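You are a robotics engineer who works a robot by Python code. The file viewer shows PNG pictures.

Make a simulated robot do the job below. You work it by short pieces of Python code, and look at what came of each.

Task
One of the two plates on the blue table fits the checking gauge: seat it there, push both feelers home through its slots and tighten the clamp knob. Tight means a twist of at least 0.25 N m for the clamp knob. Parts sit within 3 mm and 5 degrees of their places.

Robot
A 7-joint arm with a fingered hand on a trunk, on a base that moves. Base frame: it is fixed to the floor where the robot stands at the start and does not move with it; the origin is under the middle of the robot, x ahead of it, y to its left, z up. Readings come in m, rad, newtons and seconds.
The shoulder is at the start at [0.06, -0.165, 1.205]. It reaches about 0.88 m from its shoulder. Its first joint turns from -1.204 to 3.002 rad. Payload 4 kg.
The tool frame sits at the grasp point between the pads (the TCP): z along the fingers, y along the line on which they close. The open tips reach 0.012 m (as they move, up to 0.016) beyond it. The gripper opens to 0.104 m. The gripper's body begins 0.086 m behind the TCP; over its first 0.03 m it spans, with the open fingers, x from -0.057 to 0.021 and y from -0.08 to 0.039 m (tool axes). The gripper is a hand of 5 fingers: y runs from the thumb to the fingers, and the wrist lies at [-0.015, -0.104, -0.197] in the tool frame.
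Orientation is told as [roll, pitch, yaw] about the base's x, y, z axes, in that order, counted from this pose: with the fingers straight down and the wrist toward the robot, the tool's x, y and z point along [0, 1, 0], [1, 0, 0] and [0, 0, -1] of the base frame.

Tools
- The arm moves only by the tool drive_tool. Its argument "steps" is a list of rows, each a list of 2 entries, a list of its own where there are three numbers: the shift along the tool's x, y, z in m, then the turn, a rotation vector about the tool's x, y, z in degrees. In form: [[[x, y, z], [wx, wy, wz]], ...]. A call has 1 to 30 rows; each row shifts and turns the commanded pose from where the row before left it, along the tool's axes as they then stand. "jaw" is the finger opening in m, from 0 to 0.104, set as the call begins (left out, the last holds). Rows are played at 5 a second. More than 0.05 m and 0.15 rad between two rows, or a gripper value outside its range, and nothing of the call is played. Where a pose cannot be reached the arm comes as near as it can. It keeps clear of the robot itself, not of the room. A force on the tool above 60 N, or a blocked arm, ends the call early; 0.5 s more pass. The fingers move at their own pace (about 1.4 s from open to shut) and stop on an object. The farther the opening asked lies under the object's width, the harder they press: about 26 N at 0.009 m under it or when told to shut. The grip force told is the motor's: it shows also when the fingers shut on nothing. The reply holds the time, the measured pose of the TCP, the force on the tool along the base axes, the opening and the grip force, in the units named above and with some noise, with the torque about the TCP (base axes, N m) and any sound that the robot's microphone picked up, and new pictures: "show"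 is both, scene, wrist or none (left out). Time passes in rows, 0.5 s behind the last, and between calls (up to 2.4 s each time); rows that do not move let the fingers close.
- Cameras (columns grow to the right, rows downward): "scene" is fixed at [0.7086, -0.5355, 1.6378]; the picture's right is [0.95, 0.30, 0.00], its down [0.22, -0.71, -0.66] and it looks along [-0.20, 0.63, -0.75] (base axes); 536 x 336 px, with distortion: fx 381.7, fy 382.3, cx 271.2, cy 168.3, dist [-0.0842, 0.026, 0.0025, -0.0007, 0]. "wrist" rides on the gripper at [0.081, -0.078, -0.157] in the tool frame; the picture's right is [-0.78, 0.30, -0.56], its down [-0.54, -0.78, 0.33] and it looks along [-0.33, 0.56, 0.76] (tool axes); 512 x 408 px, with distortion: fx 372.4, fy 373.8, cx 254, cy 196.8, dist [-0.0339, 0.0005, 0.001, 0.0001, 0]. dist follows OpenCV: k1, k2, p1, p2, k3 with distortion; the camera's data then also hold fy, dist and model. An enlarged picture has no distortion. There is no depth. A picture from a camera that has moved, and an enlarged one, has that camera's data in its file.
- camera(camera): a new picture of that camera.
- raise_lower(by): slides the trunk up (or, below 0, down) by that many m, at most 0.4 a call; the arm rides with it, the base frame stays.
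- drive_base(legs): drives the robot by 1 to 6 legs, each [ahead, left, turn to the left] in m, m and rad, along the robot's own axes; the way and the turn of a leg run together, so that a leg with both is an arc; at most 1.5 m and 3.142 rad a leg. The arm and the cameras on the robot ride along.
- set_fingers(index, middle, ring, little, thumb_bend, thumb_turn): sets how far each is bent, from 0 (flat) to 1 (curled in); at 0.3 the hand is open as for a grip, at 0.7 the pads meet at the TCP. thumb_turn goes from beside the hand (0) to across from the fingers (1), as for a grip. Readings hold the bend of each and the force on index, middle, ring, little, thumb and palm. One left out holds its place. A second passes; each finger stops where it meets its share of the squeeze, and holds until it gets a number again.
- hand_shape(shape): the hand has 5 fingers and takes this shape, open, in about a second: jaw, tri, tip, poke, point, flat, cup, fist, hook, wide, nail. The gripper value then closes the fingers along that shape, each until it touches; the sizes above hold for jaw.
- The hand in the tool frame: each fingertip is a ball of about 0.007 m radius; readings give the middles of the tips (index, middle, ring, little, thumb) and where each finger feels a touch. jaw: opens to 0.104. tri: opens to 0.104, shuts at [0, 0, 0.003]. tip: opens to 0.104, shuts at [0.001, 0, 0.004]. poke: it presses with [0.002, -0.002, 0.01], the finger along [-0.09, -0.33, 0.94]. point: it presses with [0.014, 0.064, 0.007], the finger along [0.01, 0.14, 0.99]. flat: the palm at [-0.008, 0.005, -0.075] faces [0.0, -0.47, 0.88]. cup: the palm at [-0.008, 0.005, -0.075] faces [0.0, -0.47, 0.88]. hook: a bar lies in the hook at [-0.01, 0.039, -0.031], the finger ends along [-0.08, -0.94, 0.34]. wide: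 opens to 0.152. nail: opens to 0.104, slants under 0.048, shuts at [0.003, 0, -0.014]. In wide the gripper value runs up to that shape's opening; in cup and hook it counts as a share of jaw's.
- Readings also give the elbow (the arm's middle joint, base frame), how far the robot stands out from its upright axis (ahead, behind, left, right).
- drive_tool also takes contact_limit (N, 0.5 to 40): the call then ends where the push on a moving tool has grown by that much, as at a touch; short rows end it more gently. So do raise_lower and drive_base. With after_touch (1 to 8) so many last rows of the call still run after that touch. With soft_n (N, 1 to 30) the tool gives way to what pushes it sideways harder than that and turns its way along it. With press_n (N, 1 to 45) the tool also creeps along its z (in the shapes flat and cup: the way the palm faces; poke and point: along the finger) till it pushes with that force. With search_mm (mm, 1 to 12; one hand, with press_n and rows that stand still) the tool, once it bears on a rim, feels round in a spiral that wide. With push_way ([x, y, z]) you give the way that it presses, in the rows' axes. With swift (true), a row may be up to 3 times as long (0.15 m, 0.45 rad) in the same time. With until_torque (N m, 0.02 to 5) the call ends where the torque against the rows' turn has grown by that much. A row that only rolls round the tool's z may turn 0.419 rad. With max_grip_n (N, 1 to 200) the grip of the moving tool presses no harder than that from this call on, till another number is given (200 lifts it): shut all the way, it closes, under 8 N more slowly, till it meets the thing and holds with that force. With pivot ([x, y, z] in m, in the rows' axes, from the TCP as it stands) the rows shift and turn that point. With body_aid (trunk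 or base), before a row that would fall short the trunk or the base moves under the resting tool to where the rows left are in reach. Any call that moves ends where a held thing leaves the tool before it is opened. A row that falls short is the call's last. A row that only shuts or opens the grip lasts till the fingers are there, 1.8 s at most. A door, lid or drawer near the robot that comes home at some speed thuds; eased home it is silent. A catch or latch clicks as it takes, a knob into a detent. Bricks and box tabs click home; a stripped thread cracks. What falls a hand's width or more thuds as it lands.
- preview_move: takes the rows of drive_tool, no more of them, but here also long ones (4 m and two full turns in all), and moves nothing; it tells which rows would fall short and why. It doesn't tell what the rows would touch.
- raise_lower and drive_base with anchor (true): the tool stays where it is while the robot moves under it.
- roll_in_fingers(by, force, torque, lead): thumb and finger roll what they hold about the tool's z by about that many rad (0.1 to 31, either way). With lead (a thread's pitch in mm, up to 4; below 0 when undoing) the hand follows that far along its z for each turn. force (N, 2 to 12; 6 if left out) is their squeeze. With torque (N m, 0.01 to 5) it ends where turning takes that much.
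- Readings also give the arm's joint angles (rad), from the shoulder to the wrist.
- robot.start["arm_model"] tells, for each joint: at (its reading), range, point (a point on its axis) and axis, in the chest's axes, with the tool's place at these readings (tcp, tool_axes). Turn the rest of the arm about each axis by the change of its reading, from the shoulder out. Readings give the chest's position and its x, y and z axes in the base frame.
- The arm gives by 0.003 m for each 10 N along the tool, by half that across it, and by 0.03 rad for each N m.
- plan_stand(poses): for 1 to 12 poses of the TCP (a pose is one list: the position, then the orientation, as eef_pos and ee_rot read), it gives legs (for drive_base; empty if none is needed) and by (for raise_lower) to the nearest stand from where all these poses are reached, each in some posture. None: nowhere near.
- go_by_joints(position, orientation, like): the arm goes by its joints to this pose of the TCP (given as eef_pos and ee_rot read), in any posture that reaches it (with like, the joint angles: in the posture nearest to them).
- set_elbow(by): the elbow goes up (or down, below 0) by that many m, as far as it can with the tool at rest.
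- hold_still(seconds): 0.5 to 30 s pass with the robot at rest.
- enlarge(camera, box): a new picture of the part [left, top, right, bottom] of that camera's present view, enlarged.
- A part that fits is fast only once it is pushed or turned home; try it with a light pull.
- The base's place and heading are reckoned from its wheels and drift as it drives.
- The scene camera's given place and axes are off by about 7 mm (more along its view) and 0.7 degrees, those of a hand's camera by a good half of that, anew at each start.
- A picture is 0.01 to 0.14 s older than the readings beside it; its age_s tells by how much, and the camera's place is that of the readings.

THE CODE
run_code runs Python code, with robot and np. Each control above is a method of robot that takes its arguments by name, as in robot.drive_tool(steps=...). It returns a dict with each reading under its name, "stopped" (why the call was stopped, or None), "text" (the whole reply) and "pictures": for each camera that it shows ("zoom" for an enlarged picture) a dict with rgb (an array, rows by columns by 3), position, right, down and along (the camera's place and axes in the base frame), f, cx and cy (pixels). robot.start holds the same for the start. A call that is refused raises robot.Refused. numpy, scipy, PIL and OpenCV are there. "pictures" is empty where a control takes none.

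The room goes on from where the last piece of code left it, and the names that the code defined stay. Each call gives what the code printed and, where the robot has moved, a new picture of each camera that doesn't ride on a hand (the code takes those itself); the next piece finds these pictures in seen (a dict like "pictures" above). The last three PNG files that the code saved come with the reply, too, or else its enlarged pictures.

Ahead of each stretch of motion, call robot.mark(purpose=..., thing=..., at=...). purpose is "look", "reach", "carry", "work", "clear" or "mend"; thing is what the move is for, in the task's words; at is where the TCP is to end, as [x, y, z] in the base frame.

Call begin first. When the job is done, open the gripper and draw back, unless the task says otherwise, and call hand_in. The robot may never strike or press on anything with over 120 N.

Request:
begin()

```text
The code runs in /workdir/runs/start0.
clock: 0.0
eef_pos: [0.4194, -0.311, 1.1498]
ee_rot: [0.001, -0.001, 0.0]
contact_force: [0.3, -0.1, 0.5]
ft_torque: [-0.01, -0.04, 0.01]
grip_width: 0.1037
grip_force: 0.0
shape: jaw
bend: [0.3, 0.3, 0.3, 0.3, 0.3, 0.97]
finger forces: [0.0, 0.0, 0.0, 0.0, 0.0, 0.1]
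fingertips: [[0.0052, 0.0587, 0.0038], [-0.0105, 0.0593, 0.0037], [-0.0284, 0.0586, 0.0004], [-0.0433, 0.0574, -0.0196], [-0.0006, -0.0591, 0.0023]]
joint angles: [0.337, 1.883, 0.003, 2.217, 1.627, -1.143, 0.681]
elbow: [0.0433, -0.4905, 1.3096]
trunk travel left (down, up): [-0.7, 0.21]
robot x, y, heading: [-0.0007, -0.001, -0.0]
stands out: [0.496, 0.24, 0.24, 0.571]
chest position: [0.0005, -0.0037, 1.205]
chest axes: [[1.0, 0.0, -0.001], [0.0, 1.0, 0.0036], [0.001, -0.0036, 1.0]]
at 0 s; pictures: scene
```

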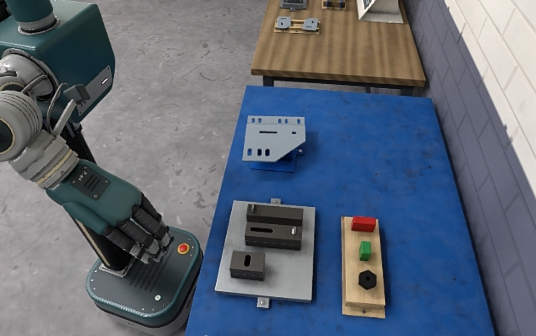

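```python
import json
print({k:v for k,v in robot.start.items() if k not in('pictures','text')})
from PIL import Image
def save(p,n):
    Image.fromarray(p['rgb']).save(n)
r=robot.enlarge(camera='scene',box=[230,100,330,180]); z1=r['pictures']['zoom']; save(z1,'a.png'); print(r['text'])
r=robot.enlarge(camera='scene',box=[205,190,325,315]); z2=r['pictures']['zoom']; save(z2,'b.png')
r=robot.enlarge(camera='scene',box=[320,205,410,325]); z3=r['pictures']['zoom']; save(z3,'c.png')
for z in (z1,z2,z3): print({k:(v if k!='rgb' else v.shape) for k,v in z.items()})
```

```text
{'stopped': None, 'clock': 0.0, 'eef_pos': [0.4194, -0.311, 1.1498], 'ee_rot': [0.001, -0.001, 0.0], 'contact_force': [0.3, -0.1, 0.5], 'ft_torque': [-0.01, -0.04, 0.01], 'grip_width': 0.1037, 'grip_force': 0.0, 'shape': 'jaw', 'bend': [0.3, 0.3, 0.3, 0.3, 0.3, 0.97], 'finger forces': [0.0, 0.0, 0.0, 0.0, 0.0, 0.1], 'fingertips': [[0.0052, 0.0587, 0.0038], [-0.0105, 0.0593, 0.0037], [-0.0284, 0.0586, 0.0004], [-0.0433, 0.0574, -0.0196], [-0.0006, -0.0591, 0.0023]], 'joint angles': [0.337, 1.883, 0.003, 2.217, 1.627, -1.143, 0.681], 'elbow': [0.0433, -0.4905, 1.3096], 'trunk travel left (down, up)': [-0.7, 0.21], 'robot x, y, heading': [-0.0007, -0.001, -0.0], 'stands out': [0.496, 0.24, 0.24, 0.571], 'chest position': [0.0005, -0.0037, 1.205], 'chest axes': [[1.0, 0.0, -0.001], [0.0, 1.0, 0.0036], [0.001, -0.0036, 1.0]], 'arm_model': {'at': [0.33632, 1.88251, 0.00367, 2.21604, 1.62682, -1.14249, 0.68103], 'range': [[-1.15192, 2.96706], [-0.40143, 2.56563], [-2.56563, 2.56563], [0.03491, 2.51327], [-2.86234, 2.86234], [-2.00713, 2.00713], [-3.00197, 3.00197]], 'point': [[0.0588, -0.0907, 0.0003], [0.0588, -0.1607, 0.0005], [0.0484, -0.2576, 0.0304], [0.0431, -0.4839, 0.1068], [0.1362, -0.4403, 0.1248], [0.3133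, -0.3155, 0.1446], [0.3465, -0.3157, 0.1007]], 'axis': [[0.0, -1.0, 0.0036], [-0.9436, -0.0012, -0.331], [-0.1015, -0.9508, 0.2928], [-0.3185, 0.3099, 0.8958], [0.8141, 0.5736, 0.091], [0.5027, -0.7744, 0.3842], [0.6026, -0.0047, -0.798]], 'slides': [False, False, False, False, False, False, False], 'tcp': [0.4179, -0.3017, -0.0526], 'tool_axes': [[-0.0004, 1.0, -0.0061], [1.0, 0.0004, 0.001], [0.001, -0.0061, -1.0]]}}
4.13 times; it has an f, cx and cy of its own
{'position': array([ 0.7086, -0.5355,  1.6378]), 'right': array([0.9549, 0.297 , 0.    ]), 'down': array([ 0.2218, -0.7132, -0.6649]), 'along': array([-0.1975,  0.6349, -0.7469]), 'f': 1576.8, 'cx': 231.1, 'cy': 283.6, 'age_s': 0.082, 'rgb': (332, 536, 3)}
{'position': array([ 0.7086, -0.5355,  1.6378]), 'right': array([0.9549, 0.297 , 0.    ]), 'down': array([ 0.2218, -0.7132, -0.6649]), 'along': array([-0.1975,  0.6349, -0.7469]), 'f': 1002.0, 'cx': 284.3, 'cy': -57.0, 'age_s': 0.082, 'rgb': (332, 536, 3)}
{'position': array([ 0.7086, -0.5355,  1.6378]), 'right': array([0.9549, 0.297 , 0.    ]), 'down': array([ 0.2218, -0.7132, -0.6649]), 'along': array([-0.1975,  0.6349, -0.7469]), 'f': 1029.2, 'cx': 10.4, 'cy': -98.9, 'age_s': 0.082, 'rgb': (332, 536, 3)}
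at 0 s; pictures: a.png, b.png, c.png
```

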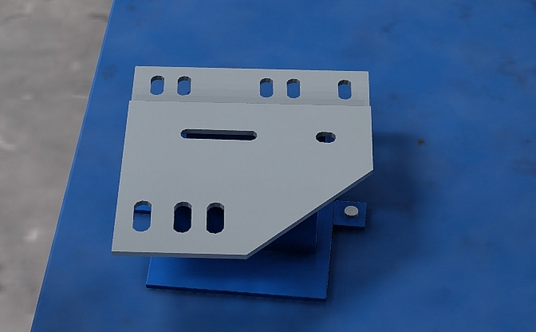

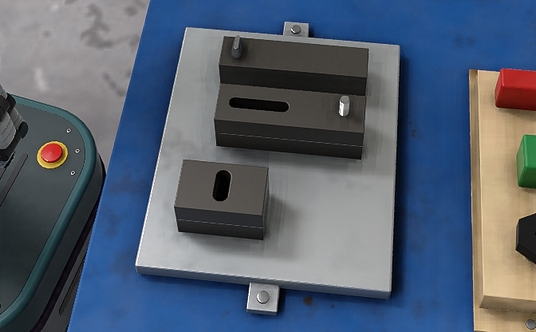

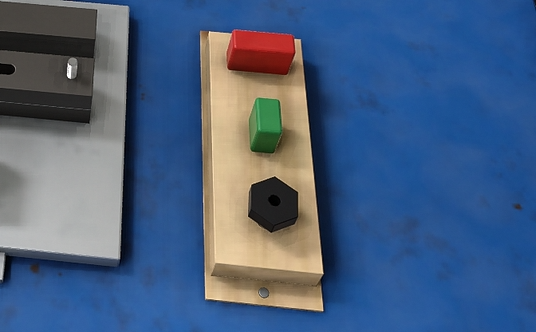

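```python
def zoom(cam,box,name=None,scale=1):
    z=robot.enlarge(camera=cam,box=box)['pictures']['zoom']
    if name:
        im=Image.fromarray(z['rgb'])
        if scale!=1: im=im.resize((int(im.width*scale),int(im.height*scale)),Image.LANCZOS)
        im.save(name)
    return z
sc=robot.camera(camera='scene')['pictures']['scene']
Image.fromarray(sc['rgb']).resize((1608,1008),Image.LANCZOS).save('a.png')
w=robot.camera(camera='wrist')['pictures']['wrist']; 
Image.fromarray(w['rgb']).resize((1024,816),Image.LANCZOS).save('b.png')
print({k:(v if k!='rgb' else v.shape) for k,v in w.items()})
print({k:(v if k!='rgb' else v.shape) for k,v in sc.items()})
zp=zoom('scene',[230,112,320,168],'c.png',2)
```

```text
{'position': array([ 0.3441, -0.2314,  1.3075]), 'right': array([ 0.2971, -0.7769,  0.555 ]), 'down': array([-0.7774, -0.5343, -0.3318]), 'along': array([ 0.5543, -0.3329, -0.7628]), 'f': 372.4, 'cx': 254.0, 'cy': 196.8, 'fy': 373.8, 'dist': array([-0.0339,  0.0005,  0.001 ,  0.0001,  0.    ]), 'model': 'radial', 'age_s': 0.024, 'rgb': (408, 512, 3)}
{'position': array([ 0.7086, -0.5355,  1.6378]), 'right': array([0.9549, 0.297 , 0.    ]), 'down': array([ 0.2218, -0.7132, -0.6649]), 'along': array([-0.1975,  0.6349, -0.7469]), 'f': 381.7, 'cx': 271.2, 'cy': 168.3, 'fy': 382.3, 'dist': array([-0.0842,  0.026 ,  0.0025, -0.0007,  0.    ]), 'model': 'radial', 'age_s': 0.082, 'rgb': (336, 536, 3)}
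at 0 s; pictures: a.png, b.png, c.png
```

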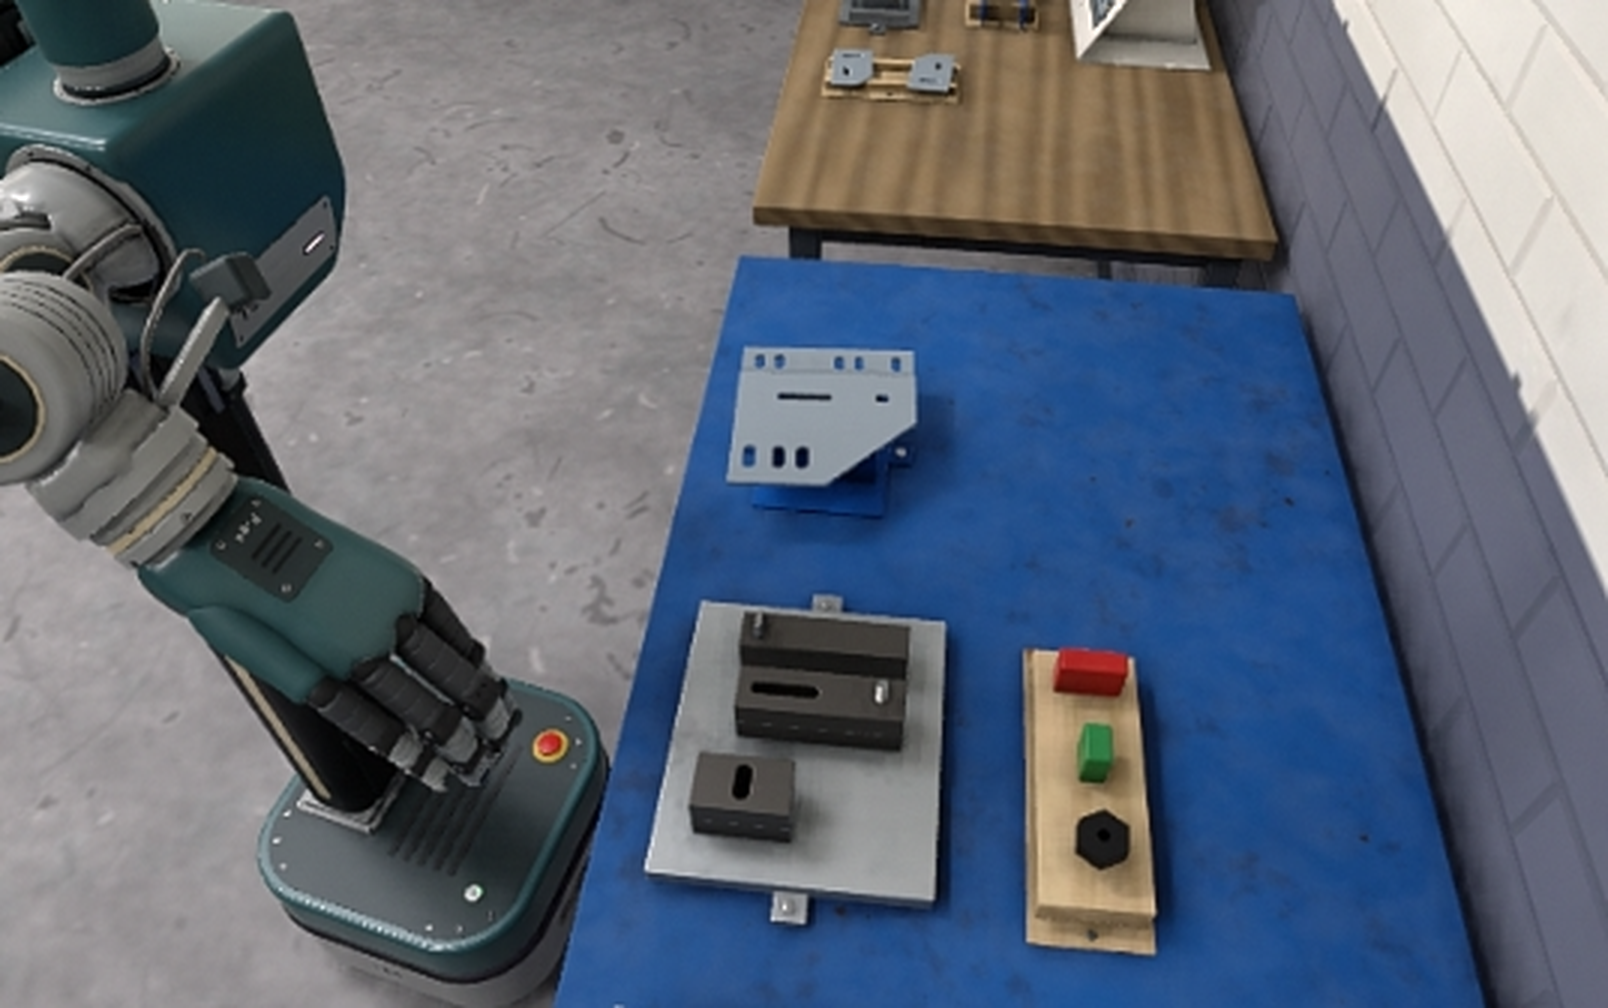

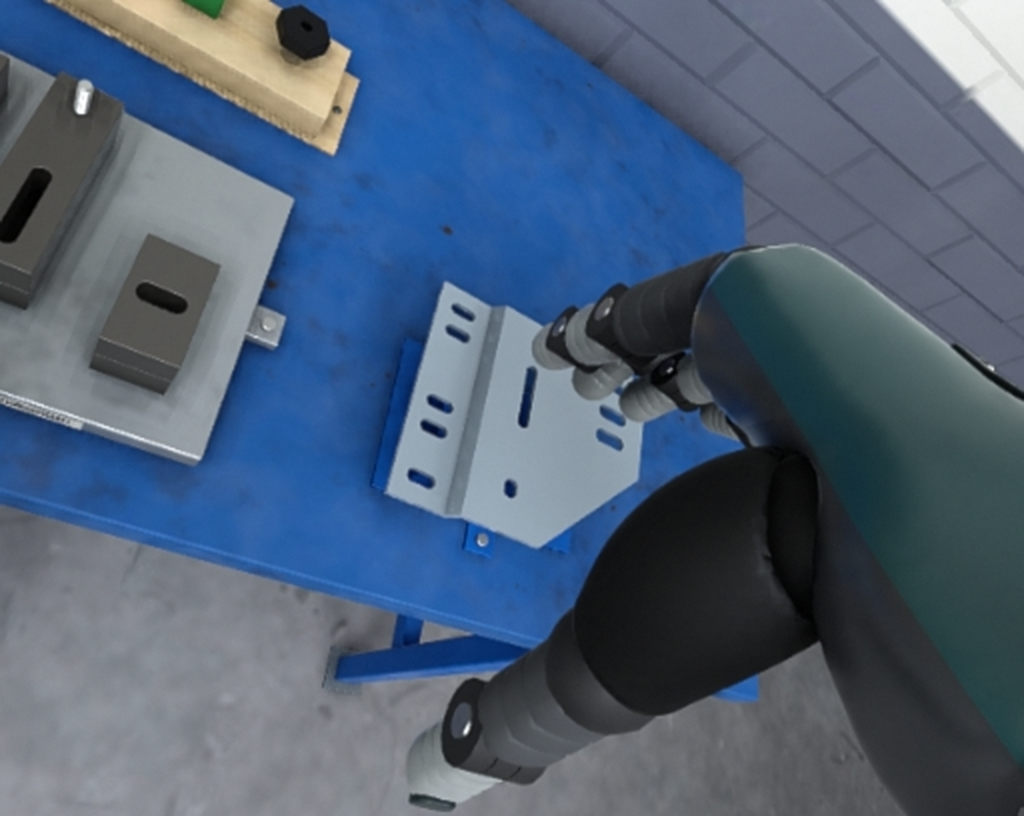

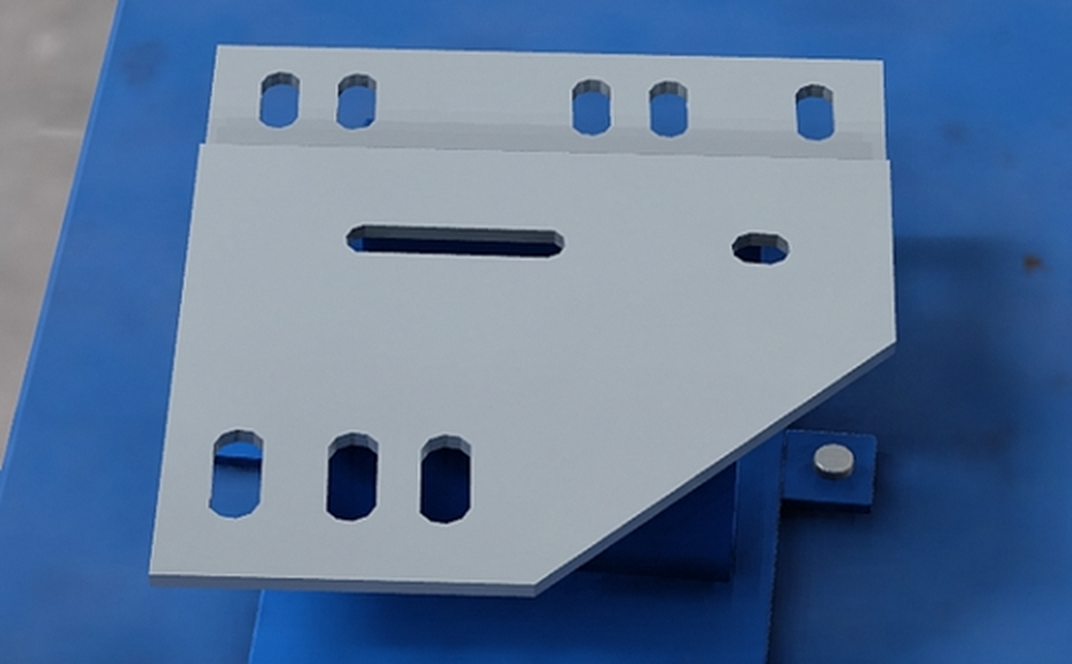

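```python
zB=zoom('wrist',[175,130,345,290],'a.png',2)
zG=zoom('wrist',[0,10,160,240],'b.png',2)
zG2=zoom('scene',[225,195,315,255],'c.png',2)
for z in (zB,zG,zG2): print({k:(v if k!='rgb' else v.shape) for k,v in z.items()})
```

```text
{'position': array([ 0.3441, -0.2314,  1.3075]), 'right': array([ 0.2971, -0.7769,  0.555 ]), 'down': array([-0.7774, -0.5343, -0.3318]), 'along': array([ 0.5543, -0.3329, -0.7628]), 'f': 953.5, 'cx': 240.5, 'cy': 171.0, 'age_s': 0.024, 'rgb': (410, 512, 3)}
{'position': array([ 0.3441, -0.2314,  1.3075]), 'right': array([ 0.2971, -0.7769,  0.555 ]), 'down': array([-0.7774, -0.5343, -0.3318]), 'along': array([ 0.5543, -0.3329, -0.7628]), 'f': 649.1, 'cx': 474.3, 'cy': 333.6, 'age_s': 0.024, 'rgb': (410, 512, 3)}
{'position': array([ 0.7086, -0.5355,  1.6378]), 'right': array([0.9549, 0.297 , 0.    ]), 'down': array([ 0.2218, -0.7132, -0.6649]), 'along': array([-0.1975,  0.6349, -0.7469]), 'f': 2100.8, 'cx': 274.5, 'cy': -146.7, 'age_s': 0.082, 'rgb': (332, 536, 3)}
at 0 s; pictures: a.png, b.png, c.png
```

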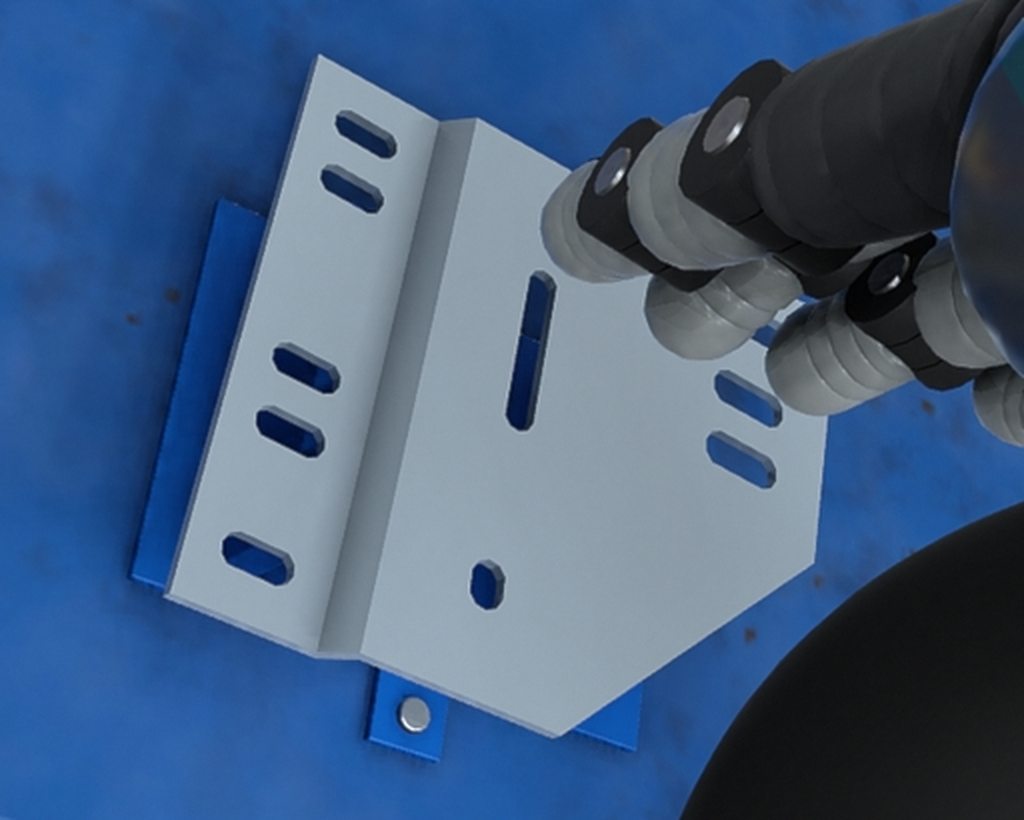

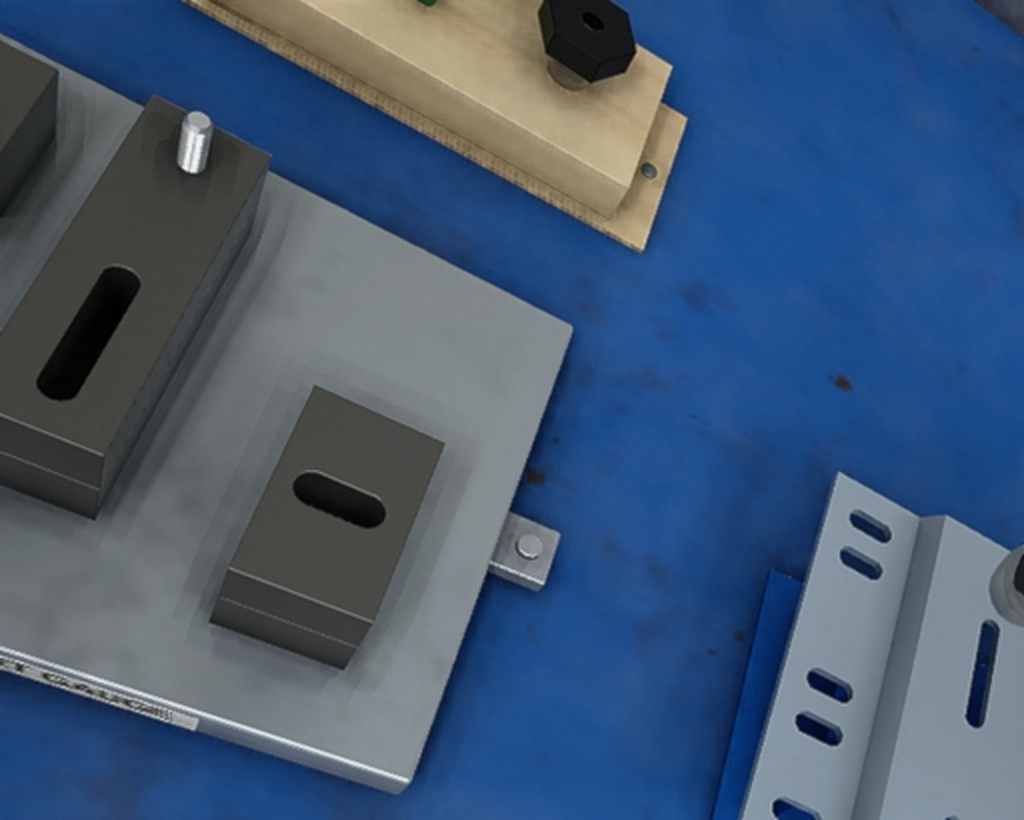

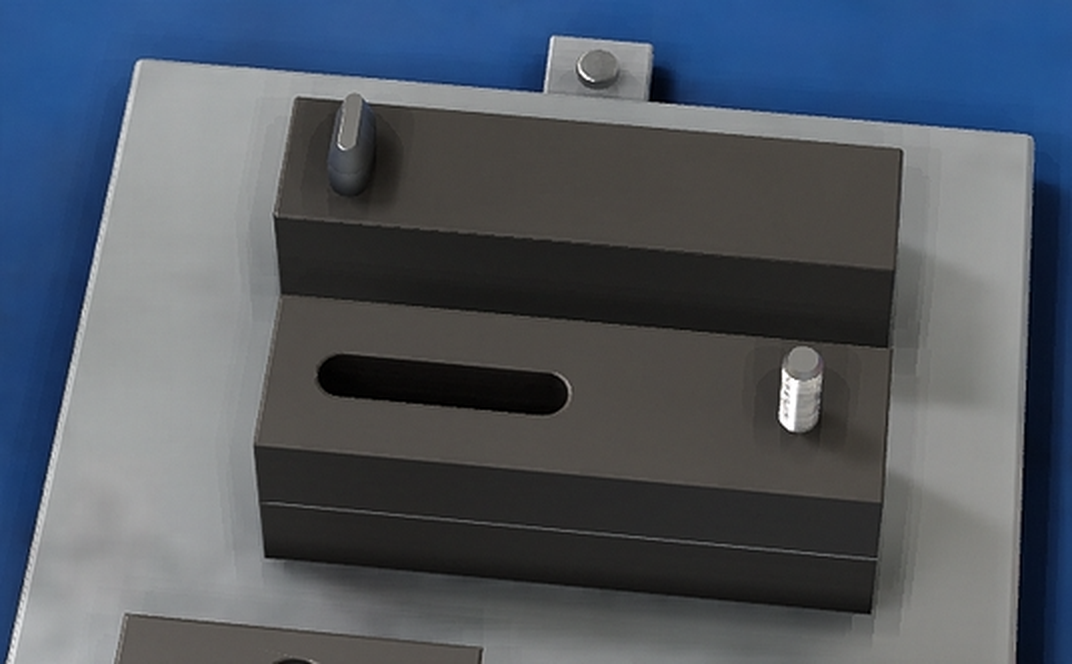

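```python
import cv2, pickle
def cam_R(p): return np.array([p['right'],p['down'],p['along']],float)
def ortho(R):
    U,S,Vt=np.linalg.svd(R); return U@Vt
def ray(p,u,v,s=1):
    # u,v in picture scaled by s
    u=(u+0.5)/s-0.5; v=(v+0.5)/s-0.5
    if 'dist' in p:
        K=np.array([[p['f'],0,p['cx']],[0,p['fy'],p['cy']],[0,0,1]])
        x,y=cv2.undistortPoints(np.array([[[u,v]]],float),K,np.array(p['dist']))[0,0]
    else:
        x=(u-p['cx'])/p['f']; y=(v-p['cy'])/p['f']
    d=ortho(cam_R(p)).T@np.array([x,y,1.]); return np.array(p['position'],float), d/np.linalg.norm(d)
def proj(p,X,s=1):
    X=np.atleast_2d(X); c=(X-p['position'])@ortho(cam_R(p)).T
    if 'dist' in p:
        K=np.array([[p['f'],0,p['cx']],[0,p['fy'],p['cy']],[0,0,1]])
        uv=cv2.projectPoints(c,np.zeros(3),np.zeros(3),K,np.array(p['dist']))[0][:,0]
    else:
        uv=c[:,:2]/c[:,2:]*p['f']+[p['cx'],p['cy']]
    return (uv+0.5)*s-0.5
def tri(*rays):
    A=np.zeros((3,3));b=np.zeros(3)
    for o,d in rays:
        M=np.eye(3)-np.outer(d,d);A+=M;b+=M@o
    X=np.linalg.solve(A,b)
    return X,[round(float(np.linalg.norm(np.cross(X-o,d))),4) for o,d in rays]
def onz(r,z):
    o,d=r; return o+d*(z-o[2])/d[2]
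np.set_printoptions(precision=4,suppress=True,linewidth=160)
print('stud top',tri(ray(zG,197,122,2),ray(zG2,803,360,2)))
print('mid +x -y top',tri(ray(zG,270,156,2),ray(zG2,882,502,2)))
print('mid -x -y top',tri(ray(zG,103,455,2),ray(zG2,255,446,2)))
print('mid -x -y bot',tri(ray(zG,95,518,2),ray(zG2,265,557,2)))
print('mid +x +y top',tri(ray(zG,155,96,2),ray(zG2,892,348,2)))
print('far +x -y top',tri(ray(zG,57,68,2),ray(zG2,895,270,2)))
print('small +x +y top',tri(ray(zG,315,386,2),ray(zG2,482,648,2)))
print('small -x +y top',tri(ray(zG,229,568,2),ray(zG2,125,615,2)))
print('base +x -y top',tri(ray(zG,573,326,2),ray(z2,391,292)))
print('base -x -y top',tri(ray(zG,410,782,2),ray(z2,136,266)))
print('knob top',tri(ray(zG,593,21,2),ray(z3,274,200)))
zG3=zoom('scene',[220,240,280,290],'a.png',2)
zT=zoom('scene',[335,208,395,268],'b.png',2)
zT2=zoom('wrist',[80,0,190,85],'c.png',2)
```

```text
stud top (array([ 0.6215, -0.0952,  0.9408]), [0.0035, 0.0035])
mid +x -y top (array([ 0.6421, -0.109 ,  0.9206]), [0.0033, 0.0033])
mid -x -y top (array([ 0.5212, -0.1346,  0.9231]), [0.0032, 0.0032])
mid -x -y bot (array([ 0.5212, -0.1348,  0.8813]), [0.003, 0.003])
mid +x +y top (array([ 0.6354, -0.0749,  0.9211]), [0.0038, 0.0038])
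far +x -y top (array([ 0.6304, -0.0485,  0.9102]), [0.0032, 0.0032])
small +x +y top (array([ 0.5773, -0.1634,  0.9227]), [0.0033, 0.0033])
small -x +y top (array([ 0.5105, -0.1777,  0.9247]), [0.0031, 0.0031])
base +x -y top (array([ 0.6932, -0.2123,  0.8758]), [0.0025, 0.0025])
base -x -y top (array([ 0.4968, -0.2533,  0.8809]), [0.0024, 0.0024])
knob top (array([ 0.793 , -0.1528,  0.9182]), [0.0028, 0.0028])
at 0 s; pictures: a.png, b.png, c.png
```

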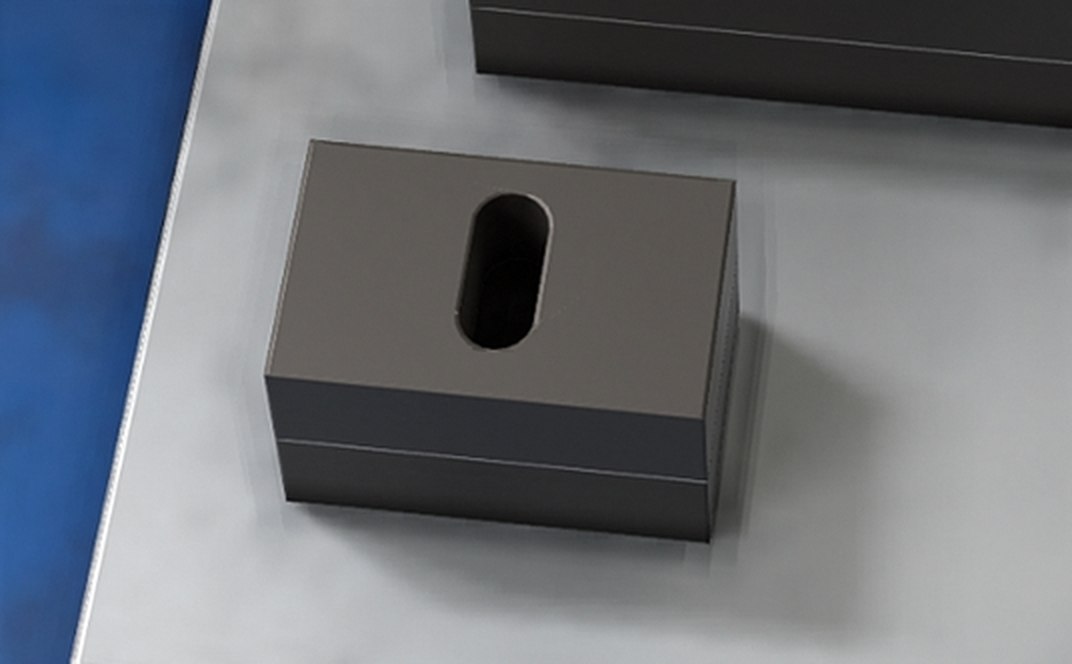

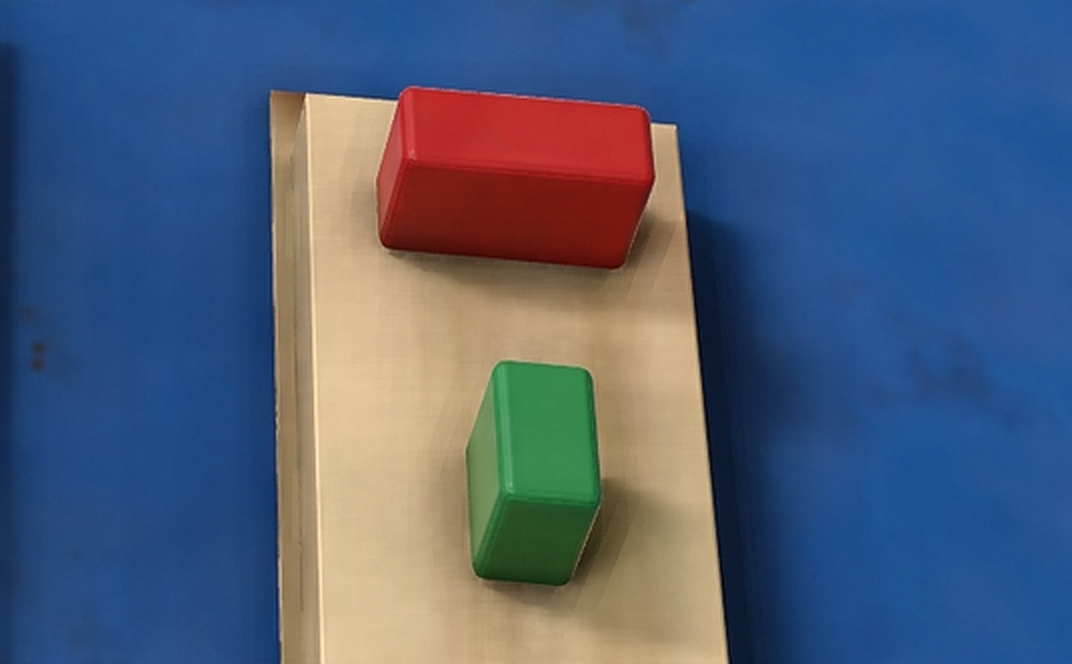

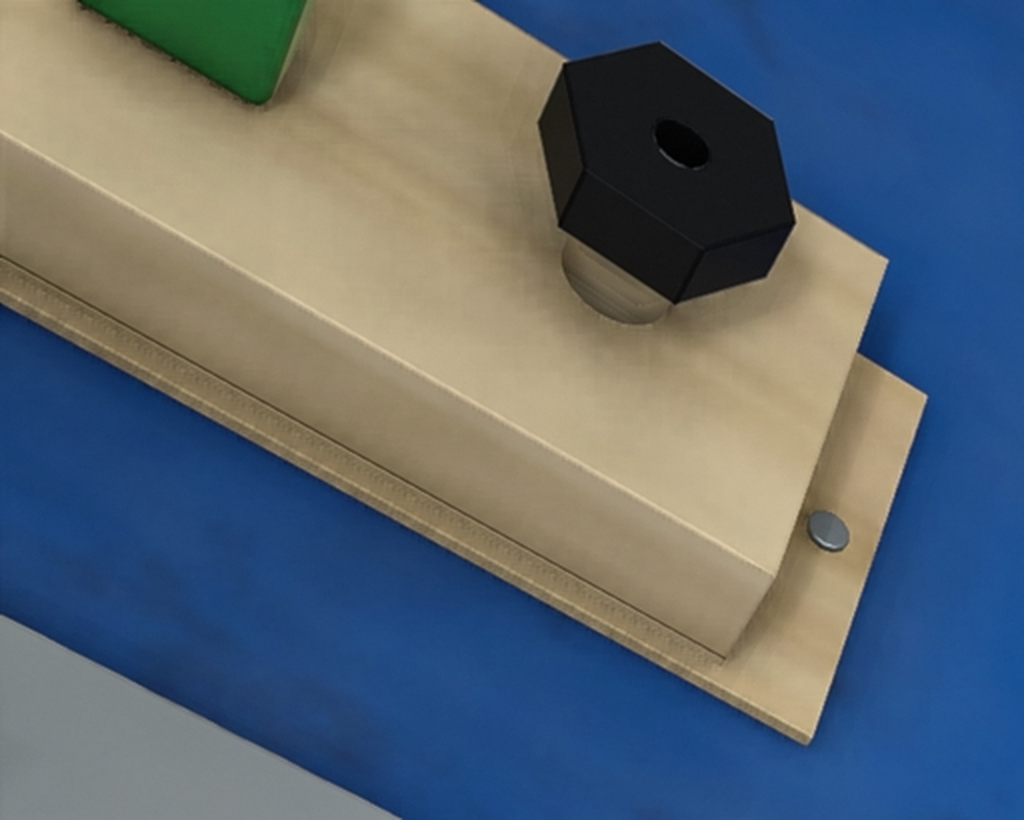

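```python
for i in range(3):
    r=robot.camera(camera='wrist'); print({k:v for k,v in r.items() if k!='pictures'}); p=r['pictures']['wrist']; print(p['position'],p['right'],p['down'],p['along'])
PA={'c_fl_xm':(217,45),'c_fl_xp':(883,60),'st_xm':(200,144),'st_xp':(890,160),'ch1':(896,341),'ch2':(537,584),'c_xm':(149,573),'slotL':(347,240),'slotR':(565,244),'hole':(761,248),'s1':(236,473),'s2':(352,476),'s3':(445,479),'f1':(280,100),'f2':(357,101),'f3':(591,107),'f4':(668,109),'f5':(814,112)}
for z in (0.90,0.92,0.94):
    print(z)
    for k,v in PA.items():
        zz=z-0.011 if k[0]=='f' or 'fl' in k else z
        print('  ',k,onz(ray(zp,*v,2),zz))
print('gauge')
for k,v in {'slotL':(317,376),'slotR':(571,394),'stud':(799,417)}.items(): print(k,onz(ray(zG2,*v,2),0.922))
print('pin',onz(ray(zG2,351,165,2),0.911))
print('s',onz(ray(zG3,504,271,2),0.922))
```

```text
{'stopped': None, 'text': 'taken', 'taken': ''}
[ 0.3441 -0.2314  1.3075] [ 0.2971 -0.7769  0.555 ] [-0.7774 -0.5343 -0.3318] [ 0.5543 -0.3329 -0.7628]
{'stopped': None, 'text': 'taken', 'taken': ''}
[ 0.3441 -0.2314  1.3075] [ 0.2971 -0.7769  0.555 ] [-0.7774 -0.5343 -0.3318] [ 0.5543 -0.3329 -0.7628]
{'stopped': None, 'text': 'taken', 'taken': ''}
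[ 0.3441 -0.2314  1.3075] [ 0.2971 -0.7769  0.555 ] [-0.7774 -0.5343 -0.3318] [ 0.5543 -0.3329 -0.7628]
0.9
   c_fl_xm [0.3813 0.2822 0.889 ]
   c_fl_xp [0.5442 0.3268 0.889 ]
   st_xm [0.3946 0.2341 0.9   ]
   st_xp [0.5572 0.2785 0.9   ]
   ch1 [0.5738 0.2176 0.9   ]
   ch2 [0.5159 0.1183 0.9   ]
   c_xm [0.4321 0.0958 0.9   ]
   slotL [0.4398 0.2122 0.9   ]
   slotR [0.4901 0.2263 0.9   ]
   hole [0.5353 0.2389 0.9   ]
   s1 [0.4403 0.1309 0.9   ]
   s2 [0.4659 0.1379 0.9   ]
   s3 [0.4864 0.1433 0.9   ]
   f1 [0.4035 0.267  0.889 ]
   f2 [0.422  0.2724 0.889 ]
   f3 [0.4787 0.2877 0.889 ]
   f4 [0.4973 0.2927 0.889 ]
   f5 [0.5325 0.3024 0.889 ]
0.92
   c_fl_xm [0.3901 0.2603 0.909 ]
   c_fl_xp [0.5486 0.3037 0.909 ]
   st_xm [0.4031 0.2132 0.92  ]
   st_xp [0.5613 0.2565 0.92  ]
   ch1 [0.5774 0.1971 0.92  ]
   ch2 [0.5211 0.1006 0.92  ]
   c_xm [0.4396 0.0787 0.92  ]
   slotL [0.4471 0.1919 0.92  ]
   slotR [0.496  0.2057 0.92  ]
   hole [0.54   0.2179 0.92  ]
   s1 [0.4476 0.1129 0.92  ]
   s2 [0.4725 0.1196 0.92  ]
   s3 [0.4924 0.1249 0.92  ]
   f1 [0.4116 0.2456 0.909 ]
   f2 [0.4297 0.2508 0.909 ]
   f3 [0.4848 0.2657 0.909 ]
   f4 [0.503  0.2705 0.909 ]
   f5 [0.5372 0.28   0.909 ]
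0.94
   c_fl_xm [0.3988 0.2385 0.929 ]
   c_fl_xp [0.553  0.2807 0.929 ]
   st_xm [0.4116 0.1924 0.94  ]
   st_xp [0.5654 0.2344 0.94  ]
   ch1 [0.5811 0.1767 0.94  ]
   ch2 [0.5263 0.0829 0.94  ]
   c_xm [0.4471 0.0616 0.94  ]
   slotL [0.4544 0.1716 0.94  ]
   slotR [0.502 0.185 0.94 ]
   hole [0.5447 0.1969 0.94  ]
   s1 [0.4549 0.0948 0.94  ]
   s2 [0.479  0.1014 0.94  ]
   s3 [0.4985 0.1065 0.94  ]
   f1 [0.4198 0.2242 0.929 ]
   f2 [0.4374 0.2292 0.929 ]
   f3 [0.491  0.2437 0.929 ]
   f4 [0.5086 0.2484 0.929 ]
   f5 [0.5419 0.2577 0.929 ]
gauge
slotL [ 0.5281 -0.1117  0.922 ]
slotR [ 0.5778 -0.1006  0.922 ]
stud [ 0.6225 -0.0923  0.922 ]
pin [ 0.5149 -0.0537  0.911 ]
s [ 0.5483 -0.1856  0.922 ]
at 0 s; pictures: none, as the robot has not moved
```

```python
from scipy.spatial.transform import Rotation as Rot, Slerp
from scipy.optimize import least_squares
R0=np.array([[0,1,0],[1,0,0],[0,0,-1.]]).T
def rpy2R(e): return Rot.from_euler('xyz',e).as_matrix()@R0
def R2rpy(R): return Rot.from_matrix(R@R0.T).as_euler('xyz')
AM=robot.start['arm_model']
def fk(q,chest=np.array([0.0005,-0.0037,1.205]),full=False):
    R=np.eye(3);t=np.zeros(3);pts=[]
    for i in range(7):
        a=np.array(AM['axis'][i]);a=a/np.linalg.norm(a);p=np.array(AM['point'][i])
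        pts.append(R@p+t+chest)
        Ri=Rot.from_rotvec(a*(q[i]-AM['at'][i])).as_matrix()
        t=R@(p-Ri@p)+t;R=R@Ri
    P=R@np.array(AM['tcp'])+t+chest; Rt=R@np.array(AM['tool_axes']).T
    return (P,Rt,np.array(pts)) if full else (P,Rt)
lo=np.array([r[0] for r in AM['range']]);hi=np.array([r[1] for r in AM['range']])
def ik(P,R,q0,chest=np.array([0.0005,-0.0037,1.205]),w=0.003):
    def f(q):
        p,r=fk(q,chest); return np.r_[p-P,0.2*Rot.from_matrix(r@R.T).as_rotvec(),w*(q-q0)]
    s=least_squares(f,np.clip(q0,lo+0.03,hi-0.03),bounds=(lo+0.02,hi-0.02)); return s.x,np.linalg.norm(s.fun[:6])
def Rz(a): return Rot.from_euler('z',a,degrees=True).as_matrix()
def Rside(yaw,pitch=0):
    # palm up, fingers along yaw, pitched up by pitch deg
    B=np.array([[0,-1,0],[0,0,-1],[1,0,0.]]).T
    return Rz(yaw)@Rot.from_euler('y',-pitch,degrees=True).as_matrix()@B
def Rdown(yaw): return Rz(yaw)@R0
for z in (0.865,):
    print('table edge',onz(ray(sc,739,257,3),z),onz(ray(sc,556,1005,3),z),onz(ray(sc,1294,294,3),z))
    print('table edge wrist',onz(ray(w,0,490,2),z),onz(ray(w,540,635,2),z))
    print('stand base',onz(ray(z1,147,285),z+0.006),onz(ray(z1,328,296),z+0.006),'col',onz(ray(z1,316,254),z+0.006),'bolt',onz(ray(z1,351,211),z+0.01))
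q0=np.array(robot.start['joint angles'])
rng=np.random.default_rng(0)
for P,R in (([0.425,0.17,0.92],Rside(15.6)),([0.508,-0.13,0.924],Rside(11.5))):
    print(P,R2rpy(R),robot.plan_stand(poses=[list(P)+list(R2rpy(R))])['text'])
    for k in range(10):
        q,e=ik(np.array(P),R,rng.uniform(lo,hi)*0.6+0.4*q0,w=0.0003)
        if e<0.002: print('  ',q,round(e,4),fk(q,full=True)[2][3])
```

```text
table edge [0.3114 0.4545 0.865 ] [ 0.472  -0.3487  0.865 ] [0.9177 0.5793 0.865 ]
table edge wrist [ 0.4358 -0.1805  0.865 ] [ 0.5092 -0.5129  0.865 ]
stand base [0.454  0.0989 0.871 ] [0.5689 0.1247 0.871 ] col [0.5517 0.1581 0.871 ] bolt [0.5647 0.1997 0.875 ]
solution.py:74: UserWarning: Gimbal lock detected. Setting third angle to zero since it is not possible to uniquely determine all angles.
[0.425, 0.17, 0.92] [2.8693 1.5708 0.    ] legs: []
by: 0.0
   [ 0.2723 -0.0045 -1.1944  2.0134  2.664   1.5365  0.8559] 0.0 [ 0.1581 -0.1455  0.8801]
   [ 0.3434  0.0219 -1.2476  2.0137 -0.4328 -1.5714 -2.2138] 0.0 [ 0.1802 -0.1541  0.8872]
   [ 0.8785  0.0854 -1.6628  2.0137 -0.0552 -1.7128 -1.6603] 0.0 [ 0.3204 -0.1744  0.9871]
   [ 0.3762  0.0325 -1.2725  2.0137 -0.4116 -1.5864 -2.1806] 0.0 [ 0.1902 -0.1575  0.8911]
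   [ 0.5639  0.0757 -1.4169  2.0137 -0.285  -1.656  -1.9893] 0.0 [ 0.2442 -0.1715  0.9195]
   [ 0.838   0.0885 -1.6311  2.0137 -0.0857 -1.7098 -1.7034] 0.0 [ 0.3118 -0.1754  0.9772]
   [ 0.7831  0.0906 -1.5882  2.0137 -0.1267 -1.7036 -1.7614] 0.0 [ 0.2995 -0.1762  0.9643]
   [ 1.0042  0.0676 -1.7606  2.0137  0.0409 -1.7138 -1.5252] 0.0 [ 0.3448 -0.1685  1.0198]
[0.508, -0.13, 0.924] [2.9409 1.5708 0.    ] legs: []
by: 0.0
   [ 0.916   1.0538 -1.5231  2.2934  0.0522 -1.0783 -1.7307] 0.0 [ 0.2071 -0.4505  1.0945]
   [-0.1038 -0.3814  0.1704  2.2935  0.1043 -1.2985  2.5794] 0.0 [ 0.0464 -0.0422  0.8879]
   [-0.1038 -0.3814  0.1704  2.2935  0.1043 -1.2985  2.5794] 0.0 [ 0.0464 -0.0422  0.8879]
   [ 0.3237  0.9148 -0.838   2.2933  0.1026 -1.1073 -2.1474] 0.0 [ 0.1419 -0.4255  1.003 ]
   [ 0.7045  1.0358 -1.2836  2.2934  0.0691 -1.0851 -1.859 ] 0.0 [ 0.1867 -0.4476  1.0657]
at 0 s; pictures: scene
```

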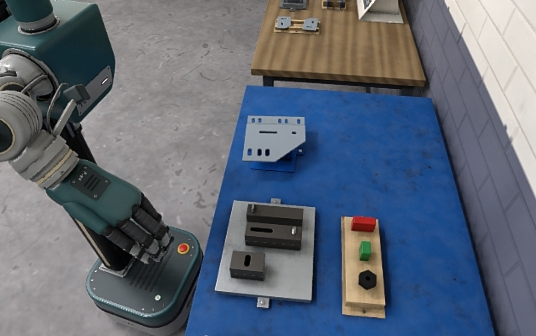

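```python
zH=zoom('scene',[85,185,195,275],'a.png',2)
Pt=np.array(robot.start['eef_pos']);Rt=rpy2R(robot.start['ee_rot'])
tips=np.array(robot.start['fingertips'])
im=np.array(Image.open('a.png'))
for t in tips:
    u,v=proj(zH,Pt+Rt@t,2)[0]; cv2.circle(im,(int(u),int(v)),4,(255,0,0),-1)
Image.fromarray(im).save('a.png')
zH2=zoom('wrist',[190,100,512,408],'b.png',2)
im=np.array(Image.open('b.png'))
for t in tips:
    u,v=proj(zH2,Pt+Rt@t,2)[0]; cv2.circle(im,(int(u),int(v)),4,(255,0,0),-1)
Image.fromarray(im).save('b.png')
zS=zoom('scene',[240,135,312,180],'c.png',2)
```

```text
at 0 s; pictures: a.png, b.png, c.png
```

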